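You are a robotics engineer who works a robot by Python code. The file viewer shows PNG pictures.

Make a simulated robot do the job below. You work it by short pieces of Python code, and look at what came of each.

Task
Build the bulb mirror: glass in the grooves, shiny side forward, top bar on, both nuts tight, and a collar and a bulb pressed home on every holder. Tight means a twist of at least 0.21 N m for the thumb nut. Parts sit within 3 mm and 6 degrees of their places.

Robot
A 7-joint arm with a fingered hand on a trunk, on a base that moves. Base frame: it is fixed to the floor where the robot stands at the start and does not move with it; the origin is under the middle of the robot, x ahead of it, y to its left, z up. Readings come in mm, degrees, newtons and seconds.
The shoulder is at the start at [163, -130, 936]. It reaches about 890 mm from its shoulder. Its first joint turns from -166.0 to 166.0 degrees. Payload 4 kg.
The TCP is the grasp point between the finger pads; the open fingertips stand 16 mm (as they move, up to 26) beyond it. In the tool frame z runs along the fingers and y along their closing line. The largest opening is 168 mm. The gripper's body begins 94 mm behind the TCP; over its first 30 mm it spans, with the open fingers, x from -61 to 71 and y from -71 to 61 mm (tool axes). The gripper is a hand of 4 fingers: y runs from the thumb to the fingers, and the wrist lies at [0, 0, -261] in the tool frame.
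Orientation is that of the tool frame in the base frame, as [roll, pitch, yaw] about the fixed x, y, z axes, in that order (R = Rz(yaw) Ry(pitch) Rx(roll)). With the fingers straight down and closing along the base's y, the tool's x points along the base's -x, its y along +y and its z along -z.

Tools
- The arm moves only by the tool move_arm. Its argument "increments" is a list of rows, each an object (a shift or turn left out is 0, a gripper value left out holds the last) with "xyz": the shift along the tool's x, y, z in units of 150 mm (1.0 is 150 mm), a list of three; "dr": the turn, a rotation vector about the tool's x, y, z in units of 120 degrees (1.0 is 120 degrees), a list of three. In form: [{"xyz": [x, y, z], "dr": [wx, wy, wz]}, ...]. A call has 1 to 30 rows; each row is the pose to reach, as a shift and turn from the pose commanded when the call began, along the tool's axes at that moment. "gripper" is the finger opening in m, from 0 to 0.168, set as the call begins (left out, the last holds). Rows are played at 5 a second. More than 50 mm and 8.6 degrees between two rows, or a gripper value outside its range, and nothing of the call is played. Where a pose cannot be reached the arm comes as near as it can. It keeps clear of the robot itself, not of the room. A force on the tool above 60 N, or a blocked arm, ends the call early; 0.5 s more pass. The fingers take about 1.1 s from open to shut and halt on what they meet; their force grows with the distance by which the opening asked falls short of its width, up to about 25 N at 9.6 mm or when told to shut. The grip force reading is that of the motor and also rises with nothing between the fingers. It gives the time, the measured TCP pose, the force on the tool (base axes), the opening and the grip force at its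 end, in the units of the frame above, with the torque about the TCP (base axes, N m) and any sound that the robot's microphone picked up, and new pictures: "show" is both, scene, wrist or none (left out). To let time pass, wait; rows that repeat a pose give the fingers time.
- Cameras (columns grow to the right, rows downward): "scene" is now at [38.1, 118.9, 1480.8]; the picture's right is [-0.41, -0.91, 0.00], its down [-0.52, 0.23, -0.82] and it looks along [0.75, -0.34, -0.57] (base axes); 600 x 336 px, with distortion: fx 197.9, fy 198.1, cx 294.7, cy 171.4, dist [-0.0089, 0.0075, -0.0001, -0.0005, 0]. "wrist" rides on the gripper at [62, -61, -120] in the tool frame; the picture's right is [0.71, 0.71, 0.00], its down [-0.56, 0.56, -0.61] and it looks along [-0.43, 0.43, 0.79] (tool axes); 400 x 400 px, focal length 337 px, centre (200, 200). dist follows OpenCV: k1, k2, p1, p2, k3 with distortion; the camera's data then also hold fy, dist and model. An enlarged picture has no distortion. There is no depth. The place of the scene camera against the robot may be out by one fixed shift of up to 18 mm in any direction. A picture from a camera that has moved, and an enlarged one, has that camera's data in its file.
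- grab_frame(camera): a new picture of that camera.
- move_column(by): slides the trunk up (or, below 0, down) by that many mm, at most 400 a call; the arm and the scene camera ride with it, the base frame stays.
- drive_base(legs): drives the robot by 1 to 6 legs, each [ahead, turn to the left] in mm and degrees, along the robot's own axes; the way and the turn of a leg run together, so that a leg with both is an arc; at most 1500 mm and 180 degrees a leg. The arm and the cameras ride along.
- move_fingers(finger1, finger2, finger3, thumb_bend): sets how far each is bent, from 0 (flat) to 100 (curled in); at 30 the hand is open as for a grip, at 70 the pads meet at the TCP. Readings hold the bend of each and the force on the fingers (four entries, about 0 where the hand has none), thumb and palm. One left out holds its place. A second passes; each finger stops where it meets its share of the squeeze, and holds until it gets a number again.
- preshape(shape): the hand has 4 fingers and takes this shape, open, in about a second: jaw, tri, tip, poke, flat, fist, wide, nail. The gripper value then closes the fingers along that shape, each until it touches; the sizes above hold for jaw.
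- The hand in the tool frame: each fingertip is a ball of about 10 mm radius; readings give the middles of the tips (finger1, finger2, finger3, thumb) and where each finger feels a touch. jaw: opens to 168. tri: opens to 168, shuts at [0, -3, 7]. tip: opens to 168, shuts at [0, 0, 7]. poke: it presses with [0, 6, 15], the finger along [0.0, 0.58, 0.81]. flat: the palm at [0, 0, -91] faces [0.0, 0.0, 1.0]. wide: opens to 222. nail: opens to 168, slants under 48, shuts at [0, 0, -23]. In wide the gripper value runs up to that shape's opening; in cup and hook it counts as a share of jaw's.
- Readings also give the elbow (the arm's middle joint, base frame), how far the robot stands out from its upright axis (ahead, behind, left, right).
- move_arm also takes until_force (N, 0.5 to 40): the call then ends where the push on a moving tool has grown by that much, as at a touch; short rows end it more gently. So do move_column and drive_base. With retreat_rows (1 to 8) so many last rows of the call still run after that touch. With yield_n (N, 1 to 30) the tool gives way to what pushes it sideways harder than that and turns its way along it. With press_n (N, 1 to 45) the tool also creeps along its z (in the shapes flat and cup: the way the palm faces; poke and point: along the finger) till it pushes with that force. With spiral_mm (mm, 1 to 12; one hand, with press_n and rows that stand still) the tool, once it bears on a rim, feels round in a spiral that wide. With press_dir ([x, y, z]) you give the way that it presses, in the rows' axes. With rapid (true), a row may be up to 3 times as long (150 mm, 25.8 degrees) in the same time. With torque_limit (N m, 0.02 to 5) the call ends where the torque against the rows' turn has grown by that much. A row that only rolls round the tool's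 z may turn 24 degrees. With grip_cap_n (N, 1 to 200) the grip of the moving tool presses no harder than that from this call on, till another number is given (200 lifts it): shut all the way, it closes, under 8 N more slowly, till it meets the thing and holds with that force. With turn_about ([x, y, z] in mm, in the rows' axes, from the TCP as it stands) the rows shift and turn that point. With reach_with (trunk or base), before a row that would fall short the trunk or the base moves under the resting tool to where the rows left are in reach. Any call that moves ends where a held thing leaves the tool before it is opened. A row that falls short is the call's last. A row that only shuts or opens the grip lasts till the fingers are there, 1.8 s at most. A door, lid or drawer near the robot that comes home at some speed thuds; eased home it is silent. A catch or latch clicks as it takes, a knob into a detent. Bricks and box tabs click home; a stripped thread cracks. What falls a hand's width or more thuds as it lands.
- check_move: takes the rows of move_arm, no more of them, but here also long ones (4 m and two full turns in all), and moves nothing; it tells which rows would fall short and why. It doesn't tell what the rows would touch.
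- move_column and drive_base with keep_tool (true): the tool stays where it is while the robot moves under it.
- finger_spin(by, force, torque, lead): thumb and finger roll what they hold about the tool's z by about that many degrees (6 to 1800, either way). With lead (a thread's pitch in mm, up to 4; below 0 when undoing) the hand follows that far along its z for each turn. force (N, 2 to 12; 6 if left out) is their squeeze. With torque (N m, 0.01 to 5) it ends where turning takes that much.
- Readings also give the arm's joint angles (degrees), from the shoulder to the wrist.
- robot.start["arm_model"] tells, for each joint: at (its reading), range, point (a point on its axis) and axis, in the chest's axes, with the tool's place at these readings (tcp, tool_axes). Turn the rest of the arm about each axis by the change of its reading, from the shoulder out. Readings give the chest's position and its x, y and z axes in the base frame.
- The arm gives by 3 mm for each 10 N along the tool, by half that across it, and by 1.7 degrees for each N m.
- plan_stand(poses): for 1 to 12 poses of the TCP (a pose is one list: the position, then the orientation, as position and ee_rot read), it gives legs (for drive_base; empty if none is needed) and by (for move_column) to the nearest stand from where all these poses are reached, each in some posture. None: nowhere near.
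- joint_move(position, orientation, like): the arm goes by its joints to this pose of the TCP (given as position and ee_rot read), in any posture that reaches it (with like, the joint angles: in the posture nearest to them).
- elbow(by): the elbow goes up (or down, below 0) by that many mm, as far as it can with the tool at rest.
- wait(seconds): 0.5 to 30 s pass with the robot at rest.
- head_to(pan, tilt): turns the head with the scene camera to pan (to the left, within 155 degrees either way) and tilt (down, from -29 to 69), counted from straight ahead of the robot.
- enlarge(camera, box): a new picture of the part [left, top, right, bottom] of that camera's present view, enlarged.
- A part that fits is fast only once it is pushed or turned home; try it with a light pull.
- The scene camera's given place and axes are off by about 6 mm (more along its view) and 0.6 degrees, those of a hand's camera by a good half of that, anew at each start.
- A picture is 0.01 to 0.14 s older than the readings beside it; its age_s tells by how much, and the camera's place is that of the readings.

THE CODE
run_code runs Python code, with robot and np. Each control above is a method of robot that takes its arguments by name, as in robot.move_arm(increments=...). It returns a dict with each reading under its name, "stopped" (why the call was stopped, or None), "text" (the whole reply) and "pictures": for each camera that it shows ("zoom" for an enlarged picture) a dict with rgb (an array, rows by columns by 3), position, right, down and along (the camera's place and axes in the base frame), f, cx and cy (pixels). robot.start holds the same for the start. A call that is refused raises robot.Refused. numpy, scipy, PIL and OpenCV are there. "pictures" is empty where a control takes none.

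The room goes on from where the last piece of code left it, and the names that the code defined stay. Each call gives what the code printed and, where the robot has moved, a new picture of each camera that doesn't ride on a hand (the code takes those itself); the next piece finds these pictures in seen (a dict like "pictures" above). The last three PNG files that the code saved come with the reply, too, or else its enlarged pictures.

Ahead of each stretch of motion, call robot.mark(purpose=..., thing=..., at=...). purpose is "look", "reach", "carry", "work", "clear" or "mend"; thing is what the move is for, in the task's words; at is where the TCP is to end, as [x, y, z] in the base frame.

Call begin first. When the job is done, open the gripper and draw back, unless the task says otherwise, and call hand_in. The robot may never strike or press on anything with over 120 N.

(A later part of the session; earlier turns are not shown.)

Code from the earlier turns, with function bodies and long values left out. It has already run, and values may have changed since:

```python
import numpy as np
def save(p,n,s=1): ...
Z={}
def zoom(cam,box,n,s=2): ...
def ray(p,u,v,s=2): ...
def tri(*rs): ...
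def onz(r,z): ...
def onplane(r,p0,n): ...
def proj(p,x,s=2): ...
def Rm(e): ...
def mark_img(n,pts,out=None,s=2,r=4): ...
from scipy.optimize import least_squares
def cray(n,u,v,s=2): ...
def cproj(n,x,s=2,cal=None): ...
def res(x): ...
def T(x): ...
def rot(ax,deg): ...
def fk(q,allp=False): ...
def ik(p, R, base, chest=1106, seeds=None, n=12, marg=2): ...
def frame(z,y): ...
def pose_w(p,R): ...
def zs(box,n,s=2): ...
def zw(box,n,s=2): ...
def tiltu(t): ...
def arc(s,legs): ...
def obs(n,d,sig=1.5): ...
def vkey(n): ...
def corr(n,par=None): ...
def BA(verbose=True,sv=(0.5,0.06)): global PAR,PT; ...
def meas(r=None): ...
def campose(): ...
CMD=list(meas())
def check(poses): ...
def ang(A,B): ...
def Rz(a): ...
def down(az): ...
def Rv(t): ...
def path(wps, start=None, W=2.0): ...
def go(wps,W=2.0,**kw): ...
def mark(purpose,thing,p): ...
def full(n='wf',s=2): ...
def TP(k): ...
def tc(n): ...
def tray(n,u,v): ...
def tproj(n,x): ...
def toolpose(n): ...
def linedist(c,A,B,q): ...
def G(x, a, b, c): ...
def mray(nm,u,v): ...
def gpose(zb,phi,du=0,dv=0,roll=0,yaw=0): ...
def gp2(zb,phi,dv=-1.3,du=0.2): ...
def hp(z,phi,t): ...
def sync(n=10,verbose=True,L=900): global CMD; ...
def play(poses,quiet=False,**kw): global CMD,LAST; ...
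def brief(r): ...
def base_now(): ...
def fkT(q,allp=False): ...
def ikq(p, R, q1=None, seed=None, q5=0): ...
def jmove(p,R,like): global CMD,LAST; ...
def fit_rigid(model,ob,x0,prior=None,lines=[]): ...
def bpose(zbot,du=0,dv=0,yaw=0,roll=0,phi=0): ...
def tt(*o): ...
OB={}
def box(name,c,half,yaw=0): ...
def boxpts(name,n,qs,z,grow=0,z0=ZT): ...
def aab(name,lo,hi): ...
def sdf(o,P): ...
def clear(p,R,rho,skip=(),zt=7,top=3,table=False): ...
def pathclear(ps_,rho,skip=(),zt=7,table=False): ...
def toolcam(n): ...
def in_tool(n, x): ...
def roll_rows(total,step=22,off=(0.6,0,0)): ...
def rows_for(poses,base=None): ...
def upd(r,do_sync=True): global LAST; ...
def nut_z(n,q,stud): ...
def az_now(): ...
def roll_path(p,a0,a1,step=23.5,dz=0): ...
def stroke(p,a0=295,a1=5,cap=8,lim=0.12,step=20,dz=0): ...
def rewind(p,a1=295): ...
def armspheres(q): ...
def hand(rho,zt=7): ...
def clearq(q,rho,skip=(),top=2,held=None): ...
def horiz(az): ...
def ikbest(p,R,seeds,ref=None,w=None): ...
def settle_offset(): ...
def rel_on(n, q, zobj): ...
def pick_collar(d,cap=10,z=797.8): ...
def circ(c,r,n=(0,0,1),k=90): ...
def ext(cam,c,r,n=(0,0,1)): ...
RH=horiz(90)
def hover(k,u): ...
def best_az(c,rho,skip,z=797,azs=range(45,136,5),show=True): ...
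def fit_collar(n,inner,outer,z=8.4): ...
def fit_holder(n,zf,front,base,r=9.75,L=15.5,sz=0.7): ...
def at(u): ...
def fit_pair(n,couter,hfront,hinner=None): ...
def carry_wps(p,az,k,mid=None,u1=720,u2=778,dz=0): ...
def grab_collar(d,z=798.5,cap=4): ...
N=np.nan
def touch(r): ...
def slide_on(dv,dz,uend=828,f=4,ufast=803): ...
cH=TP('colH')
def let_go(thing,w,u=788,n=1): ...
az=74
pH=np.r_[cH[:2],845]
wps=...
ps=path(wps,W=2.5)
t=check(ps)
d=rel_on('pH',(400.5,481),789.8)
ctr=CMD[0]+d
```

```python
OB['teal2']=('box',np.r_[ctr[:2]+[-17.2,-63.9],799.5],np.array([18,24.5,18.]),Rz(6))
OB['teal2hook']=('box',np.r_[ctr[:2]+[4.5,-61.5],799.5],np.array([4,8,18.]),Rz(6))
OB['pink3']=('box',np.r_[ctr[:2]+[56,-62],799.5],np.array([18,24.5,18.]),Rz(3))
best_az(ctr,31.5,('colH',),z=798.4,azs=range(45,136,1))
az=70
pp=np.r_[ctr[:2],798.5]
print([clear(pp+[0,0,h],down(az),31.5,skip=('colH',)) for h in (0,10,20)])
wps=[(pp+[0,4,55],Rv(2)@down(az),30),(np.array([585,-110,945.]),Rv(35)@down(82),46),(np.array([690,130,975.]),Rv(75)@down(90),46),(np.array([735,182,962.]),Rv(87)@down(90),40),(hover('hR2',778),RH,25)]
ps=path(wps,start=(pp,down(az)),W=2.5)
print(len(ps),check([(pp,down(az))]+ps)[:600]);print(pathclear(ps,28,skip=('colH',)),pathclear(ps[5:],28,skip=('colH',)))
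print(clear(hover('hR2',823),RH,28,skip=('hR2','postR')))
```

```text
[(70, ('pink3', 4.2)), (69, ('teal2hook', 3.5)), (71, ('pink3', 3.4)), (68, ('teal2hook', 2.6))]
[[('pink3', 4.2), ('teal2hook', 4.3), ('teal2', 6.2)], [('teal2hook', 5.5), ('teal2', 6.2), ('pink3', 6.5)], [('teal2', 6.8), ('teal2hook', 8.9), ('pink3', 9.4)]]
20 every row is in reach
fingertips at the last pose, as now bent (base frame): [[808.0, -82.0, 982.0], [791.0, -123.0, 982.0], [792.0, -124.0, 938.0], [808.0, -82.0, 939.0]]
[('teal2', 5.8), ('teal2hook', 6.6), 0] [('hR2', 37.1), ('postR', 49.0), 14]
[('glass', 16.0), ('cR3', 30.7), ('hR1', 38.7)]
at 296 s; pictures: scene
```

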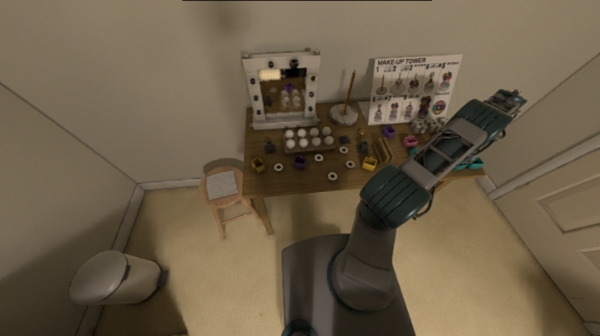

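```python
def grab_collar(d,z=798.2,cap=4,R=None):
    p=np.r_[(CMD[0]+d)[:2],z];R=CMD[1] if R is None else R
    r=go([(p+[0,0,30],R,20),(p+[0,0,4],R,16),(p,R,3)],W=1.5,until_force=None) if False else go([(p+[0,0,30],R,20),(p+[0,0,4],R,16),(p,R,3)],W=1.5)
    if np.linalg.norm(r['wrist_force'])>8: print('force!');return r
    r=play([(p,R)]*2,gripper=0.0,grip_cap_n=cap);return r
r=grab_collar(d,R=down(70))
if 30<r['width']<36:
    mark('carry','collar',hover('hR2',823))
    pp=CMD[0]
    wps[0]=(pp+[0,4,55],Rv(2)@down(70),30)
    r=play(path(wps,W=2.5))
    OB.pop('colH')
zw([140,65,260,225],'aH')
```

```text
t=297.7 cmd=[ 513.4 -367.2  798.2] dp=[-0.8  0.8  0.2] dR=[0.1 0.2 0.1] F=[ 0.4 -0.2 -0.3] M=[-0.01 -0.    0.03] w=43.7 ff=[0.0, 0.1, 0.1, 0.0, 0.0, 0.1] q=[29 29 71 45  0 64  6] | stops so far: 1, the hardest at 62 N
t=299.1 cmd=[ 513.4 -367.2  798.2] dp=[-0.9  0.8  0.3] dR=[0.1 0.2 0.1] F=[-0.3 -0.3 -0.2] M=[ 0.   -0.01 -0.01] w=33.0 ff=[3.3, 3.1, 3.3, 0.0, 3.6, 0.0] q=[29 29 71 46  0 64  5] | mean force: [-0.19, 0.06, 0.51] ; touch: [[18.2, -0.7, 8.6], [0.8, 18.8, 7.3], [-19.1, 1.4, 7.5], [-1.1, -17.7, 8.5]] ; stops so far: 1, the hardest at 62 N
t=303.5 cmd=[778.  185.2 960.5] dp=[-0.6 -0.1 -0.2] dR=[-0.1  0.1 -0. ] F=[-0.2  0.3 -0.2] M=[-0.01 -0.    0.  ] w=34.3 ff=[2.7, 2.3, 2.7, 0.0, 2.3, 0.0] q=[-46  78  60 112 -78 -57 -31] | touch: [[17.6, -1.0, 8.9], [0.4, 18.8, 10.0], [-17.8, 0.0, 9.8], [-0.2, -18.4, 8.5]] ; stops so far: 1, the hardest at 62 N
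at 304 s; pictures: scene, aH.png
```

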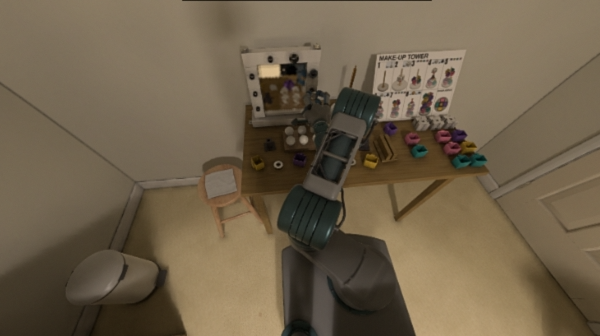

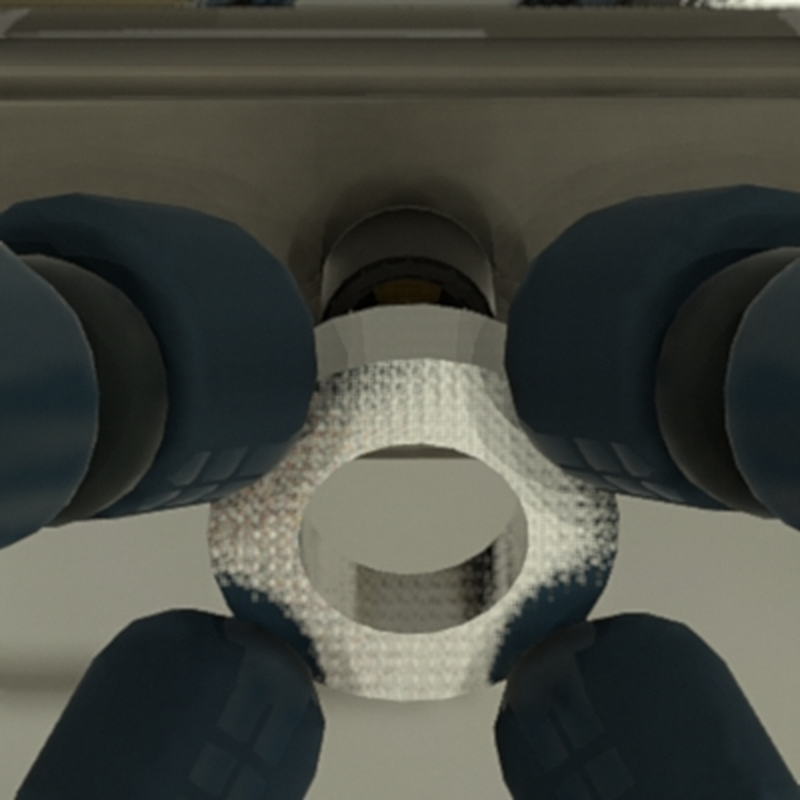

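```python
def align(n,inner,outer,fy,base,uf=827.5):
    c=fit_collar(n,inner,outer,z=9.2)
    h=fit_holder(n,uf-CMD[0][0],[N,N,fy,N],base,r=10,L=13.5)
    o=CMD[1]@(h-c);print('offset',o.round(2));return o
def seat_collar(o,k):
    r=slide_on(o[1],o[2])
    if r['stopped'] and CMD[0][0]>819:
        p=CMD[0]+[2.5,0,0];mark('work','collar',p)
        r=play([(CMD[0]+[1.5,0,0],RH),(p,RH)])
    return r
o=align('aH',[300,527,444,634],[208,618,359,701],256,[321,494,207,N])
if np.abs(o[1:]).max()<3: r=seat_collar(o,'hR2')
zw([140,65,260,225],'bH')
```

```text
collar [0.45 0.83 9.65] [-0.  -0.5  0.5 -0.4 -0.   0.5 -0.7  0.8  0.9]
holder [ 0.45  0.55 49.36] [ 0.7  1.  -1.  -0.8 -0.3]
offset [39.7   0.19 -0.19]
t=304.6 cmd=[803.  185.3 960.3] dp=[-0.5  0.3 -0.7] dR=[ 0.   0.1 -0. ] F=[ 0.2 -0.5  0.3] M=[-0.01 -0.03 -0.01] w=34.3 ff=[2.7, 2.2, 2.6, 0.0, 2.3, 0.1] q=[-40  68  59 110 -72 -59 -24] | touch: [[18.6, -1.2, 9.2], [0.6, 18.8, 10.7], [-18.3, 0.3, 9.3], [-1.4, -17.2, 8.7]] ; stops so far: 1, the hardest at 62 N
t=306.3 cmd=[821.2 185.3 960.3] dp=[-0.9 -0.5 -0.6] dR=[ 0.   0.1 -0. ] F=[-2.3 -0.1  0. ] M=[ 0.02 -0.02  0.  ] w=34.8 ff=[3.9, 3.4, 3.3, 0.0, 2.2, 0.0] q=[-36  61  58 109 -65 -61 -17] | touch: [[17.8, 0.3, 9.0], [0.1, 18.7, 9.2], [-17.9, 0.2, 9.6], [0.4, -17.8, 9.3]] ; stops so far: 1, the hardest at 62 N ; stopped in row 6: the force on the tool changed by as much as was asked; the commanded pose now lies on the row's line, as far along as the tool got
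t=306.9 cmd=[823.7 185.3 960.3] dp=[-0.6 -0.7 -0.7] dR=[ 0.   0.1 -0. ] F=[-5.9  0.4 -0.5] M=[ 0.   -0.04 -0.03] w=35.2 ff=[4.8, 4.6, 4.1, 0.0, 3.4, 0.1] q=[-36  61  58 109 -65 -61 -17] | touch: [[18.5, -0.2, 9.6], [0.3, 18.6, 8.8], [-18.9, -0.2, 8.4], [0.2, -17.2, 8.5]] ; stops so far: 1, the hardest at 62 N
at 307 s; pictures: scene, bH.png
```

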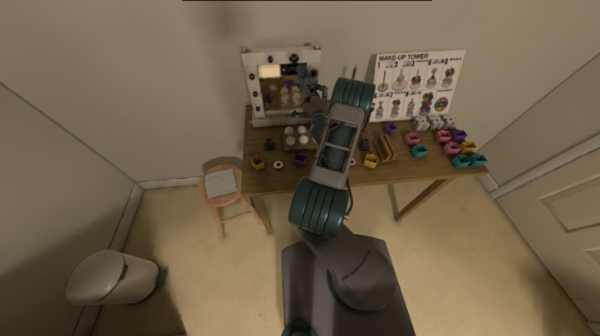

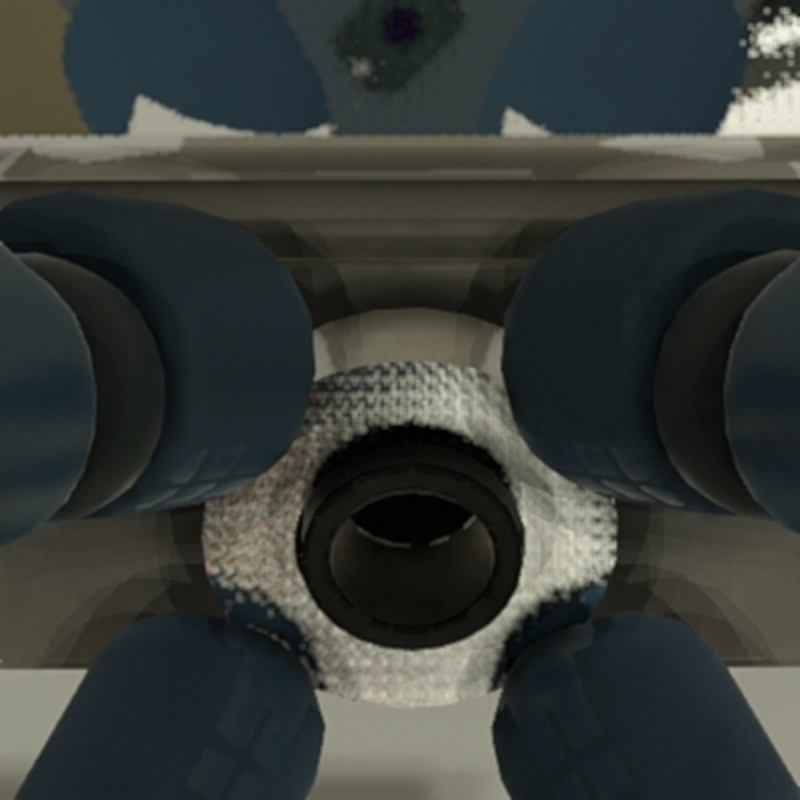

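```python
BASE,CH=base_now();print(BASE,CH)
OB['cR2']=('cyl',np.array([836.5,185.1,960]),19,5,0)
cA=TP('colA');best_az(cA,32.5,('colA',),z=798.2,azs=range(45,136,2))
az=82
st=(np.array([788,185.3,960.3]),RH)
pA=np.r_[cA[:2],842]
wA=[(np.array([735,170,965.]),Rv(80)@down(90),46),(np.array([620,85,940.]),Rv(35)@down(86),46),(pA+[4,3,45],Rv(3)@down(az),46),(pA,down(az),30)]
ps=path(wA,start=st,W=2.5);print(len(ps),check([st]+ps)[:300]);print(pathclear(ps[3:],32,skip=('colA',)))
pp=np.r_[cA[:2],798.2]
w2=[(pp+[4,4,55],Rv(3)@down(az),30),(np.array([620,215,1020.]),Rv(42)@down(88),46),(hover('hTL',720),Rv(85)@down(90),46),(hover('hTL',778),RH,25)]
p2=path(w2,start=(pp,down(az)),W=2.5)
print(len(p2),check([st]+ps[1::2]+[(pp,down(az))]+p2)[:700]);print(pathclear(p2,28,skip=('colA',)))
```

```text
(np.float64(37.02846100052715), np.float64(174.59743147003175), np.float64(-0.8917312720513936)) 1081.4
[(83, ('yellow2', 17.8)), (81, ('yellow2', 17.7)), (85, ('yellow2', 16.3)), (79, ('yellow2', 16.1))]
15 every row is in reach
fingertips at the last pose, as now bent (base frame): [[554.0, -151.0, 836.0], [537.0, -183.0, 836.0], [505.0, -165.0, 836.0], [523.0, -134.0, 836.0]]
[('yellow2', 28.1), ('colB', 52.3), 11]
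18 every row is in reach
fingertips at the last pose, as now bent (base frame): [[865.0, 73.0, 1122.0], [853.0, 40.0, 1122.0], [853.0, 40.0, 1086.0], [865.0, 73.0, 1086.0]]
[('yellow2', 18.7), ('colB', 30.9), 0]
at 307 s; pictures: scene
```

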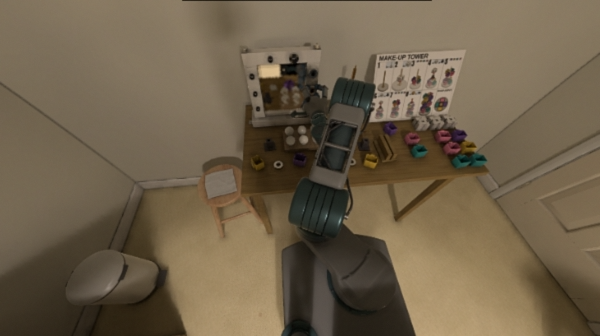

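```python
r=let_go('collar',0.046,n=2)
zw([140,65,260,225],'dH')
mark('reach','collar',np.r_[cA[:2],798.2])
ps=path(wA,W=2.5);t=check(ps);print(t[:25])
if t.startswith('every'): r=play(ps)
zw([140,55,260,175],'pA')
```

```text
t=308.6 cmd=[788.  185.3 960.3] dp=[-1.  -0.5  0.6] dR=[ 0.   0.1 -0.1] F=[ 0.2 -0.7 -0.6] M=[ 0.01 -0.03 -0.04] w=45.4 ff=[0.1, 0.1, 0.1, 0.0, 0.0, 0.0] q=[-43  73  60 112 -76 -58 -28] | stops so far: 1, the hardest at 62 N
every row is in reach
fin
t=312.0 cmd=[551.3  38.5 842. ] dp=[1.7 0.7 0.5] dR=[-0.2 -0.1 -0.2] F=[ 0.1 -1.  -0.3] M=[ 0.04 -0.01  0.01] w=45.3 ff=[0.0, 0.0, 0.1, 0.0, 0.0, 0.0] q=[-28  62  28 111   0  41  19] | stops so far: 1, the hardest at 62 N
at 312 s; pictures: scene, dH.png, pA.png
```

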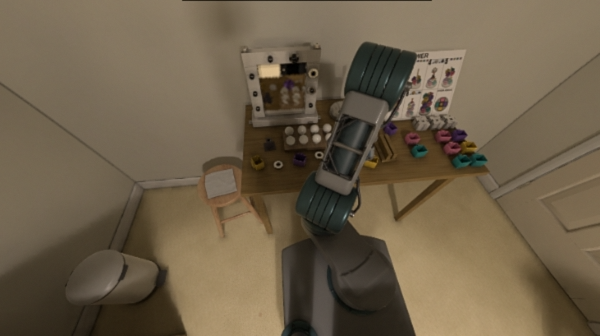

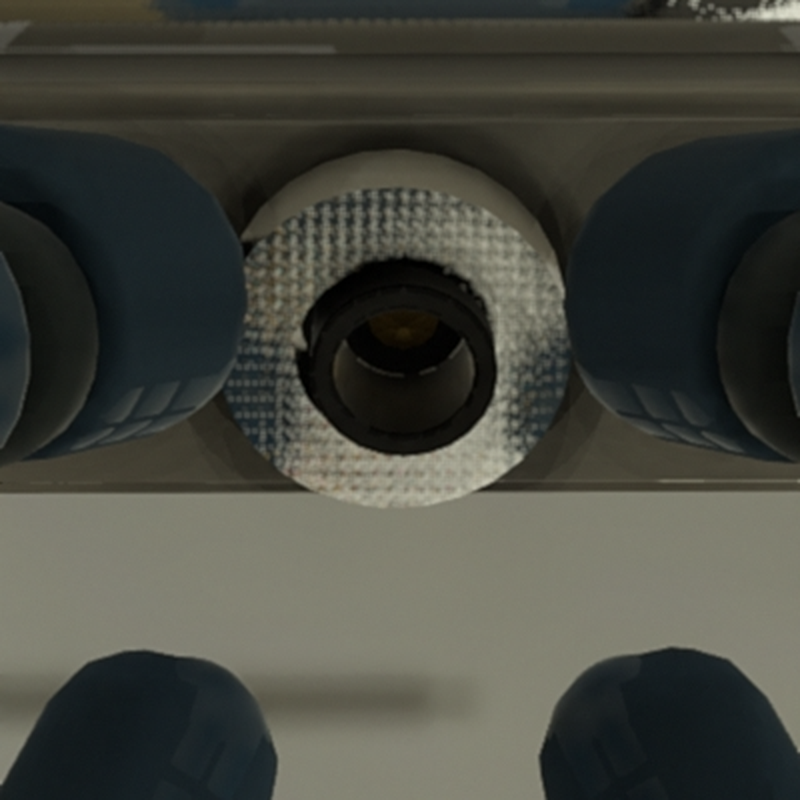

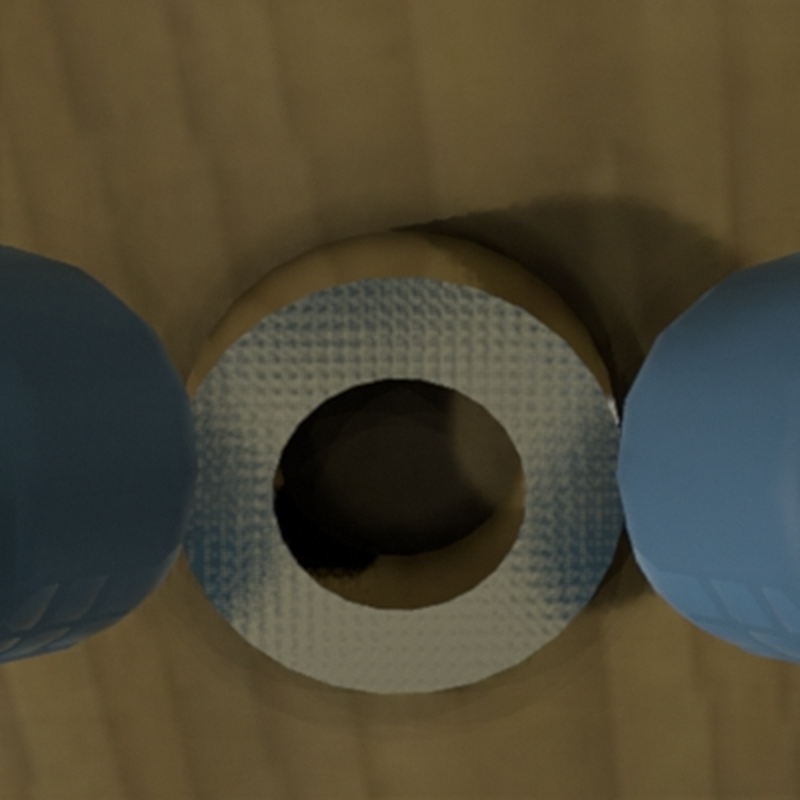

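```python
d=rel_on('pA',(399.5,494),789.8);print(d)
def fetch_collar(d,name,k,wps,az):
    pp=np.r_[(CMD[0]+d)[:2],798.2]
    ps=path([(pp+[4,4,55],Rv(3)@down(az),30)]+wps,start=(pp,down(az)),W=2.5)
    t=check([(pp,down(az))]+ps)
    if not t.startswith('every'): print(t);return
    r=grab_collar(d,R=down(az))
    if 30<r['width']<36.5:
        mark('carry','collar',hover(k,823))
        r=play(ps);OB.pop(name)
    return r
r=fetch_collar(d,'colA','hTL',w2[1:],82)
zw([140,65,260,225],'aA')
```

```text
[ -0.36967642   0.4940984  -52.40247328]
t=313.5 cmd=[550.9  39.  798.2] dp=[ 0.5 -0.3  0.4] dR=[-0.2 -0.2 -0.2] F=[-0.3 -0.7  0.3] M=[0.02 0.02 0.  ] w=45.4 ff=[0.0, 0.0, 0.0, 0.1, 1.0, 0.1] q=[-28  61  34 111   0  34  19] | touch: [-, -, -, [-0.5, -33.8, 17.6]] ; stops so far: 1, the hardest at 62 N
t=314.7 cmd=[550.9  39.  798.2] dp=[ 0.5 -0.2  0.4] dR=[-0.2 -0.2 -0.2] F=[0.9 0.7 0.5] M=[-0.03 -0.04  0.03] w=32.8 ff=[2.6, 2.8, 2.1, 0.0, 3.3, 0.1] q=[-28  61  34 111   0  34  19] | mean force: [-0.11, 0.23, 0.32] ; touch: [[17.7, -0.4, 8.5], [0.5, 18.6, 8.5], [-18.5, 0.7, 7.5], [-1.2, -18.5, 7.7]] ; stops so far: 1, the hardest at 62 N
t=318.8 cmd=[ 778.   355.4 1104. ] dp=[-0.3  0.8 -0.8] dR=[ 0.2 -0.1 -0. ] F=[ 0.1 -0.8 -0.7] M=[-0.01 -0.   -0.02] w=33.7 ff=[2.9, 3.2, 2.4, 0.1, 3.2, 0.0] q=[-65  55  25 117  13 -51  56] | touch: [[17.8, -1.0, 8.7], [0.9, 20.6, 8.5], [-20.1, 0.7, 9.5], [-0.6, -17.3, 9.2]] ; stops so far: 1, the hardest at 62 N
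at 319 s; pictures: scene, aA.png
```

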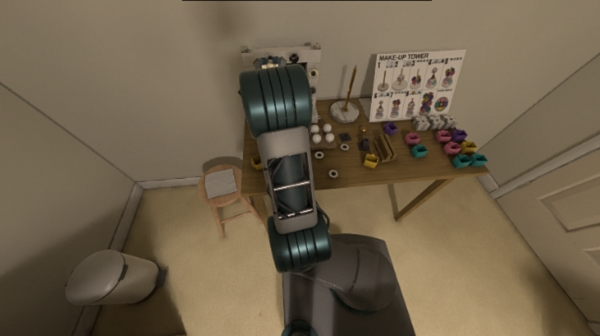

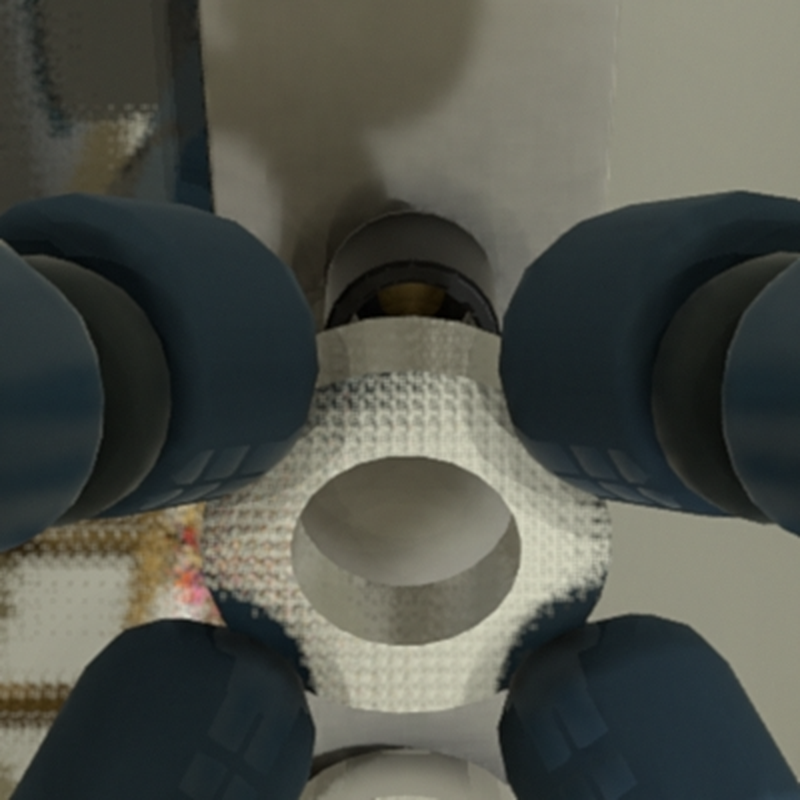

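```python
o=align('aA',[293,521,456,645],[202,612,371,713],260,[326,498,211,N],uf=828)
if np.abs(o[1:]).max()<3: r=seat_collar(o,'hTL')
zw([140,65,260,225],'bA')
```

```text
collar [-0.54  1.    8.96] [ 0.7 -0.7  0.6 -0.2 -0.3  0.3 -0.1 -0.4 -0.5]
holder [ 0.34  1.42 49.88] [ 0.7  0.8 -0.8 -0.8 -0.2]
offset [40.92  0.32  0.92]
t=319.8 cmd=[ 803.   355.7 1104.9] dp=[-1.7  1.1 -0.3] dR=[ 0.3 -0.1 -0. ] F=[-0.5 -0.2 -0.1] M=[0.01 0.   0.01] w=33.7 ff=[2.9, 3.2, 2.4, 0.0, 3.2, 0.0] q=[-62  53  27 112  13 -49  55] | touch: [[17.5, -0.7, 8.5], [1.2, 20.2, 8.8], [-20.0, 2.2, 8.7], [-0.8, -18.6, 9.0]] ; stops so far: 1, the hardest at 62 N
t=321.6 cmd=[ 823.6  355.8 1105.1] dp=[-0.1  0.8 -1.2] dR=[ 0.2 -0.1 -0.1] F=[-1.4 -0.5 -0.1] M=[ 0.   -0.01 -0.03] w=34.1 ff=[3.2, 3.7, 3.4, 0.0, 3.5, 0.1] q=[-60  51  30 107  12 -47  54] | touch: [[18.0, -1.2, 8.5], [1.3, 20.2, 9.5], [-20.3, 1.1, 8.7], [-1.2, -18.6, 8.3]] ; stops so far: 1, the hardest at 62 N ; stopped in row 6: the force on the tool changed by as much as was asked; the commanded pose now lies on the row's line, as far along as the tool got
t=322.2 cmd=[ 826.1  355.8 1105.1] dp=[-2.   0.5 -0.8] dR=[ 0.2 -0.1 -0.1] F=[-7.1 -0.7 -0.7] M=[-0.    0.01 -0.01] w=33.8 ff=[4.0, 4.7, 4.4, 0.0, 4.6, 0.1] q=[-60  50  30 107  12 -46  54] | touch: [[18.1, -1.5, 8.5], [1.0, 19.3, 8.4], [-19.7, 1.3, 8.6], [-0.9, -17.2, 8.0]] ; stops so far: 1, the hardest at 62 N
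at 322 s; pictures: scene, bA.png
```

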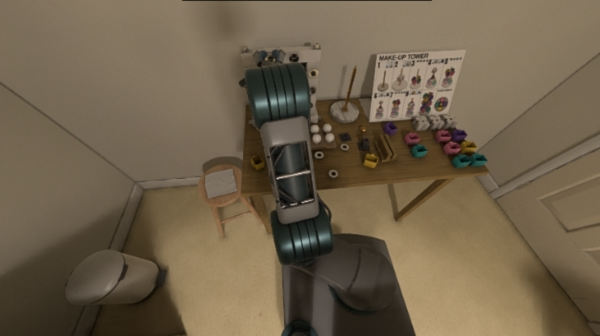

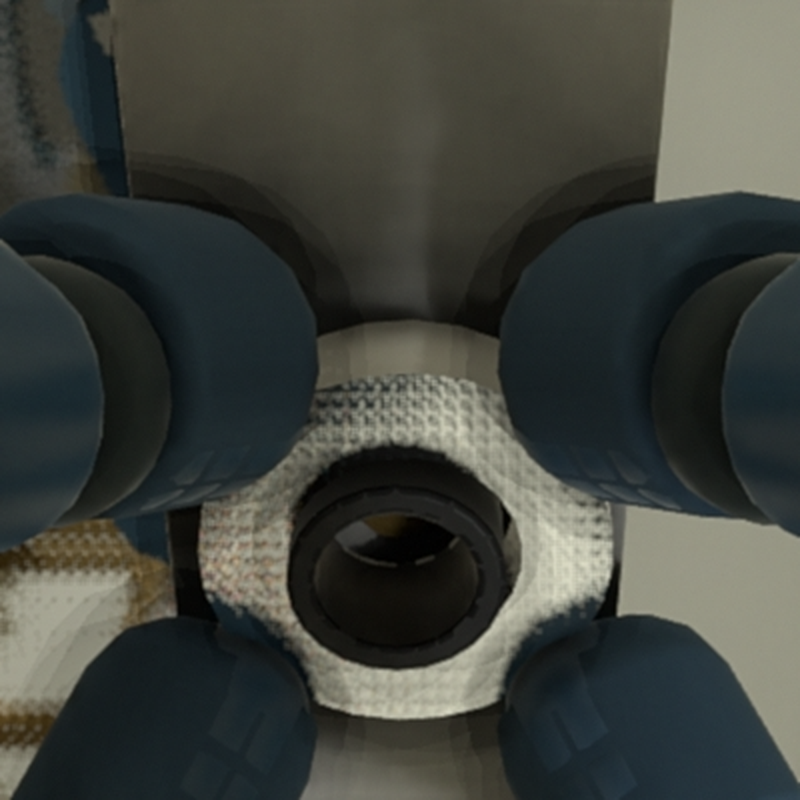

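```python
BASE,CH=base_now();print(BASE,CH)
OB['cTL']=('cyl',np.array([838,355.4,1103.3]),19,5,0)
cB=TP('colB');az=best_az(cB,32.5,('colB',),z=798.2,azs=range(45,136,2))
st=(np.array([788,355.8,1105]),RH)
pB=np.r_[cB[:2],842]
wB=[(np.array([740,330,1090.]),Rv(80)@down(90),46),(np.array([660,150,980.]),Rv(35)@down(84),46),(pB+[2,6,55],Rv(3)@down(az),46),(pB,down(az),30)]
ps=path(wB,start=st,W=2.5);print(len(ps),check([st]+ps)[:300]);print(pathclear(ps[3:],32,skip=('colB',)))
pp=np.r_[cB[:2],798.2]
w2=[(pp+[4,4,55],Rv(3)@down(az),30),(np.array([670,250,985.]),Rv(42)@down(88),46),(hover('hL3',735)+[0,-5,0],Rv(85)@down(90),46),(hover('hL3',778),RH,25)]
p2=path(w2,start=(pp,down(az)),W=2.5)
print(len(p2),check([st]+ps[1::2]+[(pp,down(az))]+p2+[(hover('hL3',824),RH)])[:700]);print(pathclear(p2,28,skip=('colB',)),pathclear(p2[3:],28,skip=('colB',)))
```

```text
(np.float64(37.26282280299377), np.float64(174.2582050772723), np.float64(-0.8843007803145688)) 1079.1
[(71, ('tray', 9.2)), (73, ('tray', 8.9)), (69, ('tray', 7.8)), (75, ('tray', 7.7))]
16 every row is in reach
fingertips at the last pose, as now bent (base frame): [[638.0, -176.0, 836.0], [615.0, -205.0, 836.0], [586.0, -181.0, 836.0], [611.0, -153.0, 836.0]]
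[('bulbF1', 23.4), ('tray', 31.5), 12]
17 every row is in reach
fingertips at the last pose, as now bent (base frame): [[936.0, 132.0, 1058.0], [923.0, 97.0, 1060.0], [923.0, 97.0, 1022.0], [936.0, 132.0, 1023.0]]
[('tray', 9.2), ('bulbF1', 15.5), 0] [('bulbF1', 20.2), ('bulbB1', 49.9), 0]
at 322 s; pictures: scene
```

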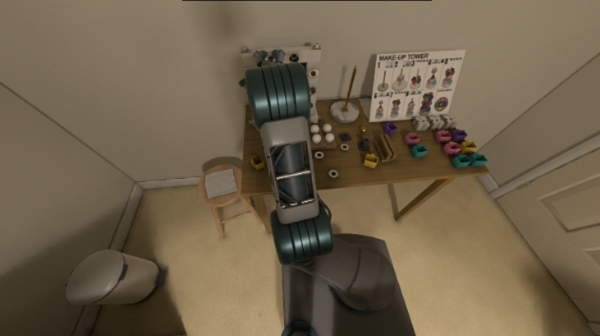

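```python
r=let_go('collar',0.046,n=2)
zw([140,65,260,225],'dA')
mark('reach','collar',np.r_[cB[:2],798.2])
az=72
wB=[(np.array([740,330,1090.]),Rv(80)@down(90),46),(np.array([655,150,985.]),Rv(35)@down(82),46),(pB+[0,4,60],Rv(3)@down(az),46),(pB,down(az),30)]
ps=path(wB,W=2.5);t=check(ps);print(t[:25])
if t.startswith('every'): r=play(ps)
zw([140,55,260,175],'pB');full('fB')
```

```text
t=323.8 cmd=[ 788.   355.8 1105.1] dp=[-1.   0.2 -0.8] dR=[ 0.2 -0.1  0. ] F=[ 0.  -0.4  0.4] M=[-0.04  0.03  0.02] w=47.1 ff=[0.0, 0.0, 0.0, 0.0, 0.1, 0.1] q=[-63  54  25 115  13 -50  55] | stops so far: 1, the hardest at 62 N
every row is in reach
fin
t=327.5 cmd=[636.4  48.9 842. ] dp=[ 0.5 -1.2  0.8] dR=[0.  0.1 0. ] F=[-0.7  0.3 -0.2] M=[ 0.    0.   -0.03] w=47.2 ff=[0.0, 0.1, 0.1, 0.0, 0.0, 0.0] q=[-19  43  36  96   0  48  38] | stops so far: 1, the hardest at 62 N
at 327 s; pictures: scene, dA.png, pB.png, fB.png
```

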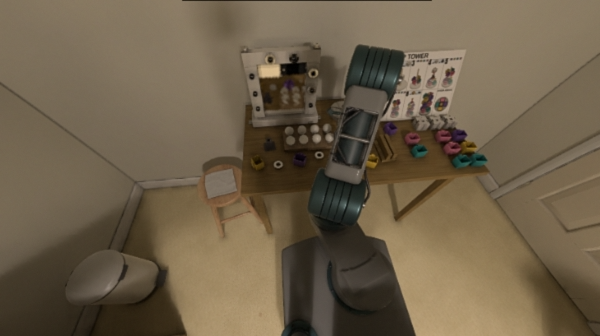

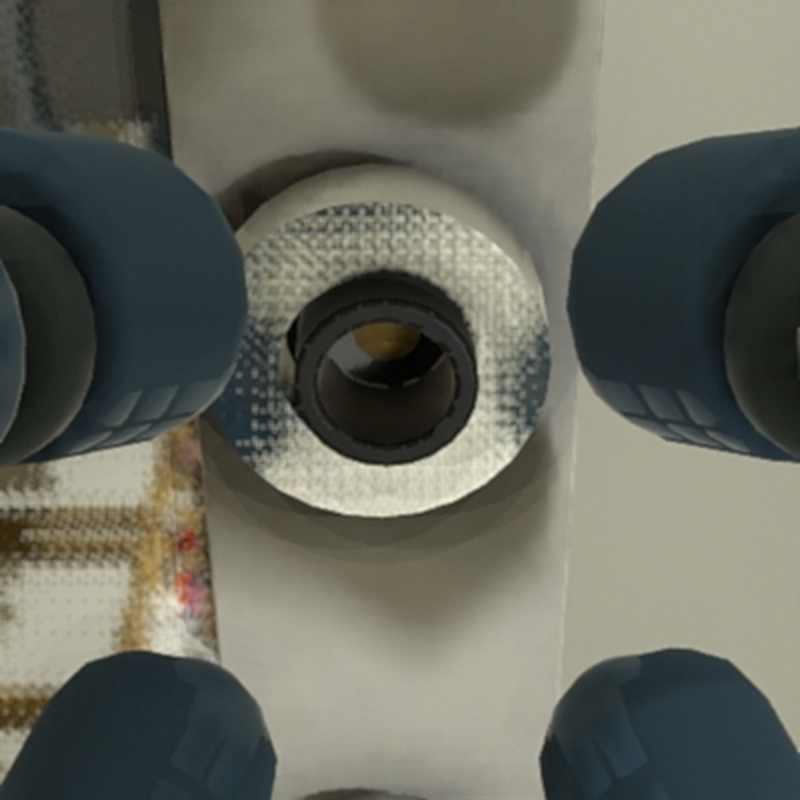

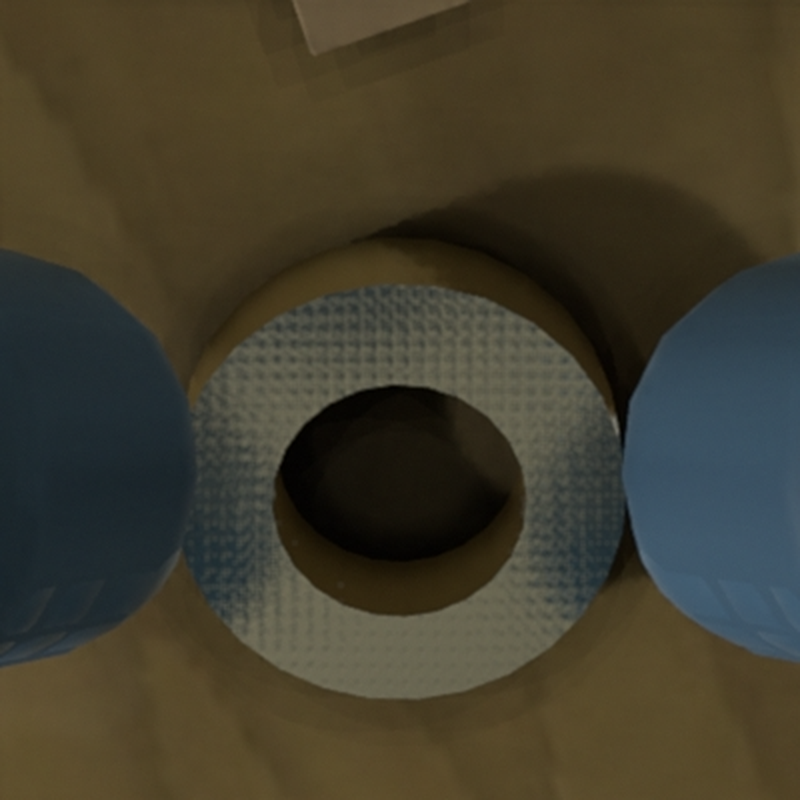

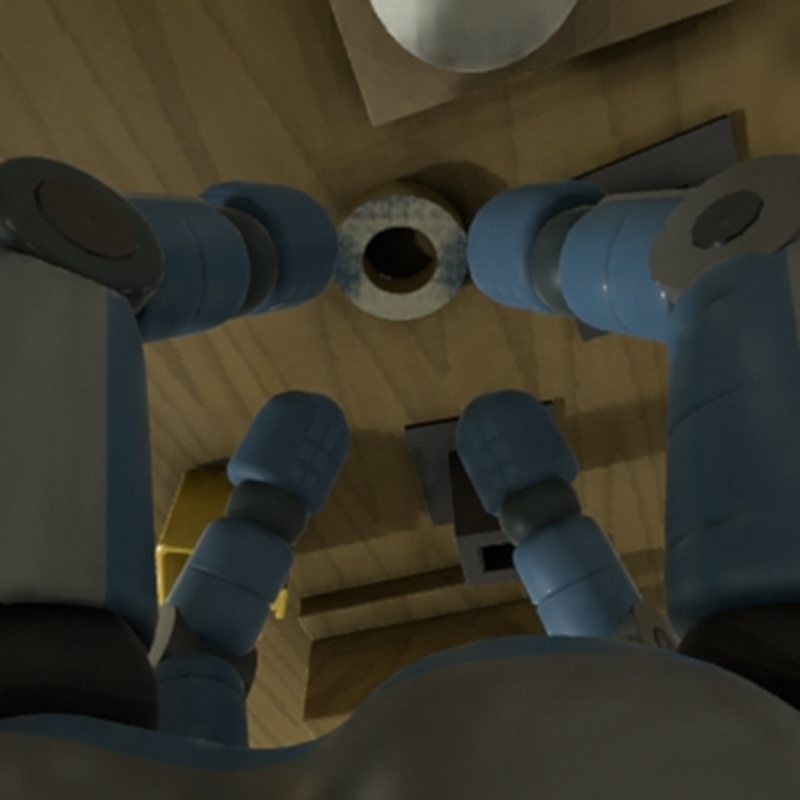

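```python
d=rel_on('pB',(399,501),789.8);print(d)
def fetch_collar(d,name,k,wps,az,lift=(4,4,55)):
    pp=np.r_[(CMD[0]+d)[:2],798.2]
    ps=path([(pp+lift,Rv(3)@down(az),30)]+wps,start=(pp,down(az)),W=2.5)
    t=check([(pp,down(az))]+ps)
    if not t.startswith('every'): print(t);return
    pc=pathclear(ps,28,skip=(name,));print(pc)
    if pc[0][1]<2: return
    r=grab_collar(d,R=down(az))
    if 30<r['width']<36.5:
        mark('carry','collar',hover(k,823))
        r=play(ps);OB.pop(name)
    return r
r=fetch_collar(d,'colB','hL3',w2[1:],72,lift=(0,2,72))
zw([140,65,260,225],'aB')
```

```text
[ -0.79474706   0.03513567 -52.79826837]
[('tray', 10.8), ('bulbF1', 14.7), 0]
t=329.1 cmd=[635.6  48.9 798.2] dp=[ 0.6  0.  -1. ] dR=[0.1 0.  0. ] F=[-0.6  0.7  1.3] M=[0.   0.   0.02] w=47.2 ff=[0.1, 0.1, 0.0, 0.0, 0.6, 0.0] q=[-21  45  43  95   0  42  38] | touch: [-, -, -, [0.0, -33.9, 17.6]] ; stops so far: 1, the hardest at 62 N
t=330.0 cmd=[635.6  48.9 798.2] dp=[ 0.4 -0.6 -0.7] dR=[0.1 0.  0. ] F=[-0.2 -0.1  1.4] M=[-0.    0.03  0.  ] w=32.5 ff=[1.2, 2.0, 1.1, 0.1, 2.7, 0.1] q=[-21  45  43  95   0  42  38] | mean force: [-0.17, 0.39, 2.0] ; touch: [[19.4, -0.3, 7.8], [1.1, 22.5, 11.6], [-19.0, 1.4, 8.0], [-1.8, -21.7, 11.1]] ; stops so far: 1, the hardest at 62 N
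t=334.0 cmd=[ 778.   434.9 1040.8] dp=[ 0.1 -1.3 -1.7] dR=[ 0.1  0.1 -0.1] F=[ 0.   0.2 -0.3] M=[ 0.01 -0.02 -0.02] w=35.5 ff=[2.3, 3.0, 2.3, 0.0, 2.9, 0.1] q=[-73  50  43 104  38 -51  76] | touch: [[18.6, -1.5, 7.8], [0.8, 20.4, 8.0], [-19.3, 2.1, 7.5], [-1.1, -18.5, 7.7]] ; stops so far: 1, the hardest at 62 N
at 334 s; pictures: scene, aB.png
```

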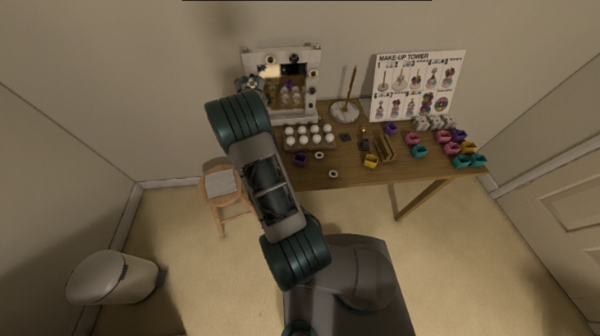

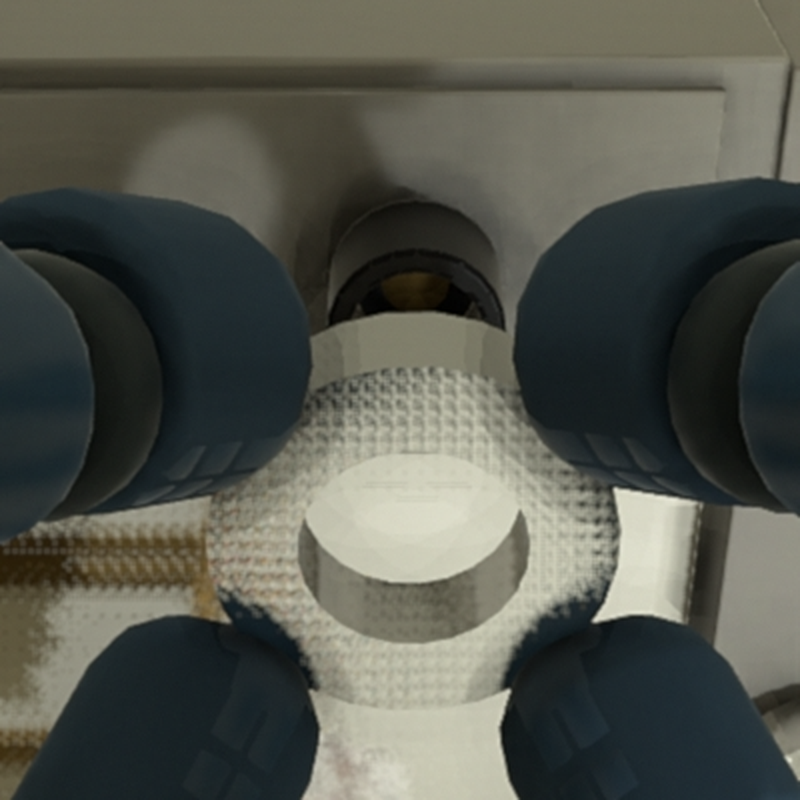

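```python
def align(n,inner,outer,fy,base,uf=827.5,z=8.8):
    c=fit_collar(n,inner,outer,z=z)
    h=fit_holder(n,uf-CMD[0][0],[N,N,fy,N],base,r=10,L=13.5)
    o=CMD[1]@(h-c);print('offset',o.round(2));return o
o=align('aB',[299,529,453,643],[206,620,367,710],250,[329,500,200,N],z=8.2)
if np.abs(o[1:]).max()<3: r=seat_collar(o,'hL3')
zw([140,65,260,225],'bB')
```

```text
collar [0.46 0.83 8.19] [ 0.4 -1.4 -0.1 -0.3  0.7  0.3 -0.6  1.1 -0. ]
holder [ 1.5   0.66 49.54] [ 0.1 -0.2  0.2 -0.1  0.1]
offset [41.35  0.85  0.62]
t=335.1 cmd=[ 803.   435.8 1041.4] dp=[-0.1  1.5 -0.4] dR=[ 0.1  0.1 -0.2] F=[ 0.6 -0.4  0.7] M=[-0.01 -0.04 -0.02] w=35.5 ff=[2.2, 3.0, 2.4, 0.0, 2.8, 0.1] q=[-70  47  44 100  35 -49  73] | touch: [[19.5, -1.2, 8.1], [1.6, 20.1, 7.5], [-19.1, 1.0, 7.9], [-0.9, -17.1, 7.4]] ; stops so far: 1, the hardest at 62 N
t=336.3 cmd=[ 809.8  435.7 1041.3] dp=[ 1.7  2.1 -0.3] dR=[ 0.1  0.1 -0.2] F=[-1.   0.3 -0.1] M=[0.01 0.01 0.04] w=35.6 ff=[1.8, 2.9, 3.0, 0.1, 3.1, 0.1] q=[-68  46  45  99  34 -48  72] | touch: [[18.9, -1.7, 9.7], [0.8, 20.2, 9.2], [-18.6, 1.1, 7.4], [-1.8, -18.8, 7.3]] ; stops so far: 1, the hardest at 62 N ; stopped in row 3: the force on the tool changed by as much as was asked; the commanded pose now lies on the row's line, as far along as the tool got
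at 336 s; pictures: scene, bB.png
```

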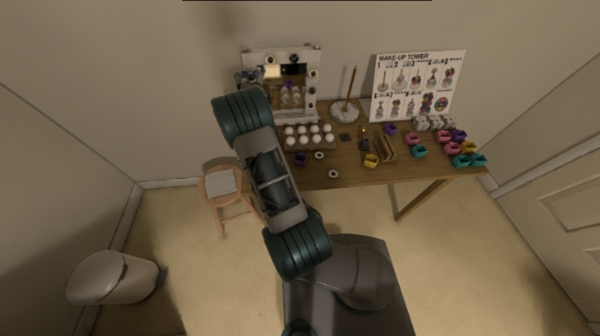

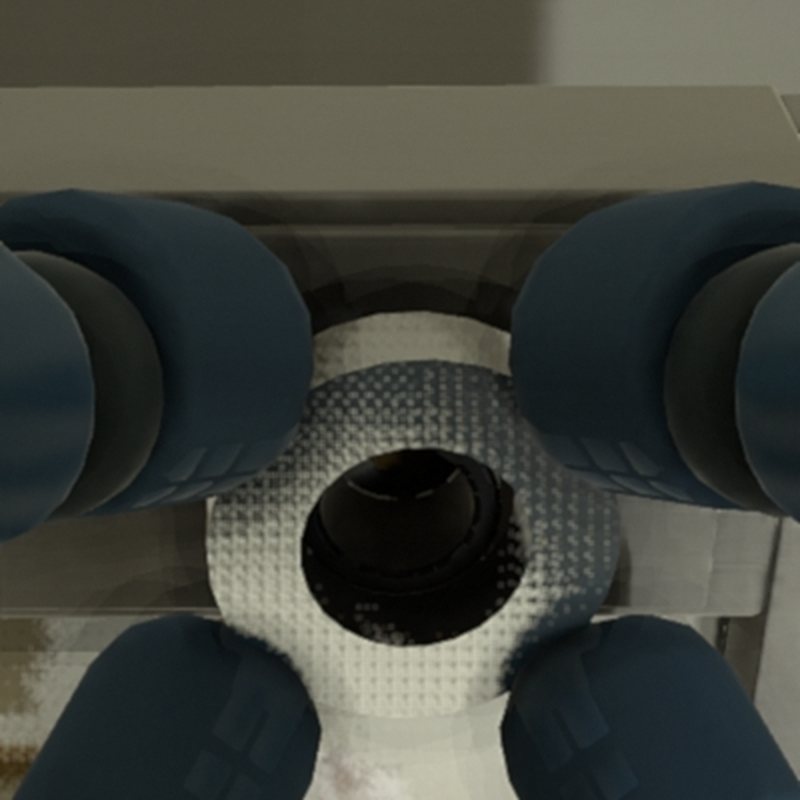

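```python
from PIL import Image
def bright(n,out,g=0.5,s=2,box=None):
    a=Z[n]['rgb'].astype(float)/255;im=Image.fromarray((a**g*255).astype(np.uint8));im=im.resize((im.width*s,im.height*s),Image.BICUBIC)
    if box: im=im.crop(box)
    im.save(out+'.png')
zw([175,145,230,200],'bB2');bright('bB2','bB2b',0.45)
bright('bB','bBb',0.45)
```

```text
at 336 s; pictures: bB2.png, bB2b.png, bBb.png
```

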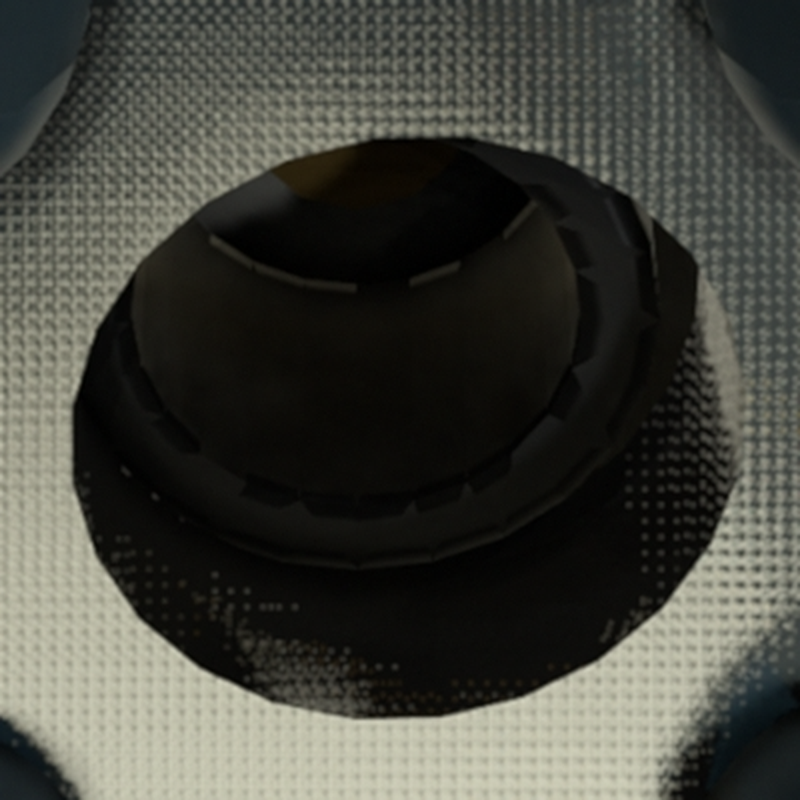

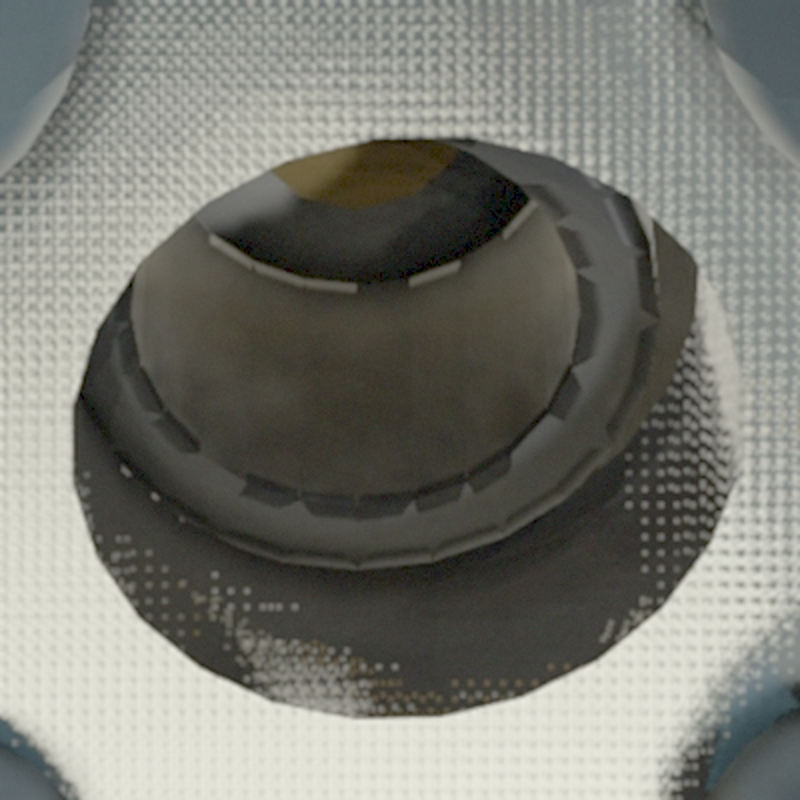

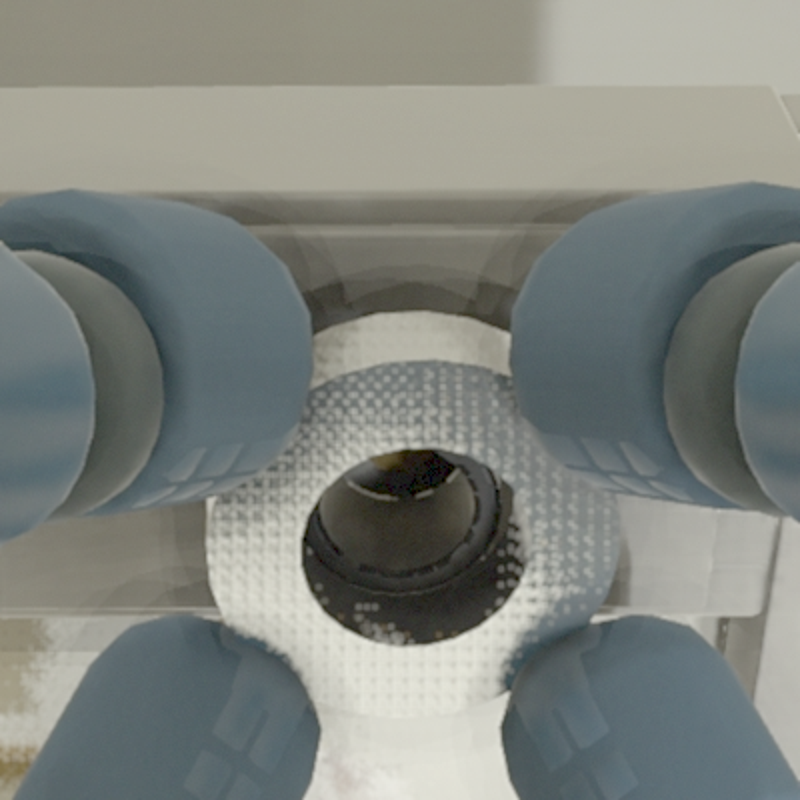

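```python
c2=toolcam('bB2');c1=toolcam('bB')
def f(x):
    r=np.r_[ext(c2,x[:3],x[3])-[132,578,N,493],ext(c2,x[:3],9.9)-[N,657,N,570],(x[2]-17)/0.5];return r[~np.isnan(r)]
s=least_squares(f,[0,0,17,7.3]);print(s.x.round(2),s.fun.round(1));h=s.x[:3]
def nn(x): n=np.array([x[3],x[4],1.]);return n/np.linalg.norm(n)
def f(x):
    n=nn(x)
    r=np.r_[(ext(c2,x[:3],10.44,n)-[73,741,138,718])/2,ext(c1,x[:3],18.88,n)-[206,622,360,718],ext(c1,x[:3]+10*n,18.88,n)[2]-312,(x[2]-8.2)/0.5];return r[~np.isnan(r)]
s=least_squares(f,[0,0,8,0,0]);print(s.x.round(2),s.fun.round(1));n=nn(s.x);cn=s.x[:3];cf=cn+10*n
print('tilt',np.degrees(np.arccos(n[2])),CMD[1]@n,'h-near',CMD[1]@(h-cn),'h-far',CMD[1]@(h-cf))
```

```text
[-0.52 -0.29 15.26  7.19] [ 1.5 -2.9  5.5  1.3 -5.7 -3.5]
[ 0.92  0.59  7.53 -0.07  0.01] [ 0.  -0.6  1.  -0.9  0.8  0.  -1.   0.5  0.3 -1.3]
tilt 4.138573739774554 [ 0.99739283 -0.05815088 -0.04273189] h-near [ 7.72231201 -0.40233162 -1.64200071] h-far [-2.25161631  0.17917715 -1.2146818 ]
at 336 s; pictures: none, as the robot has not moved
```

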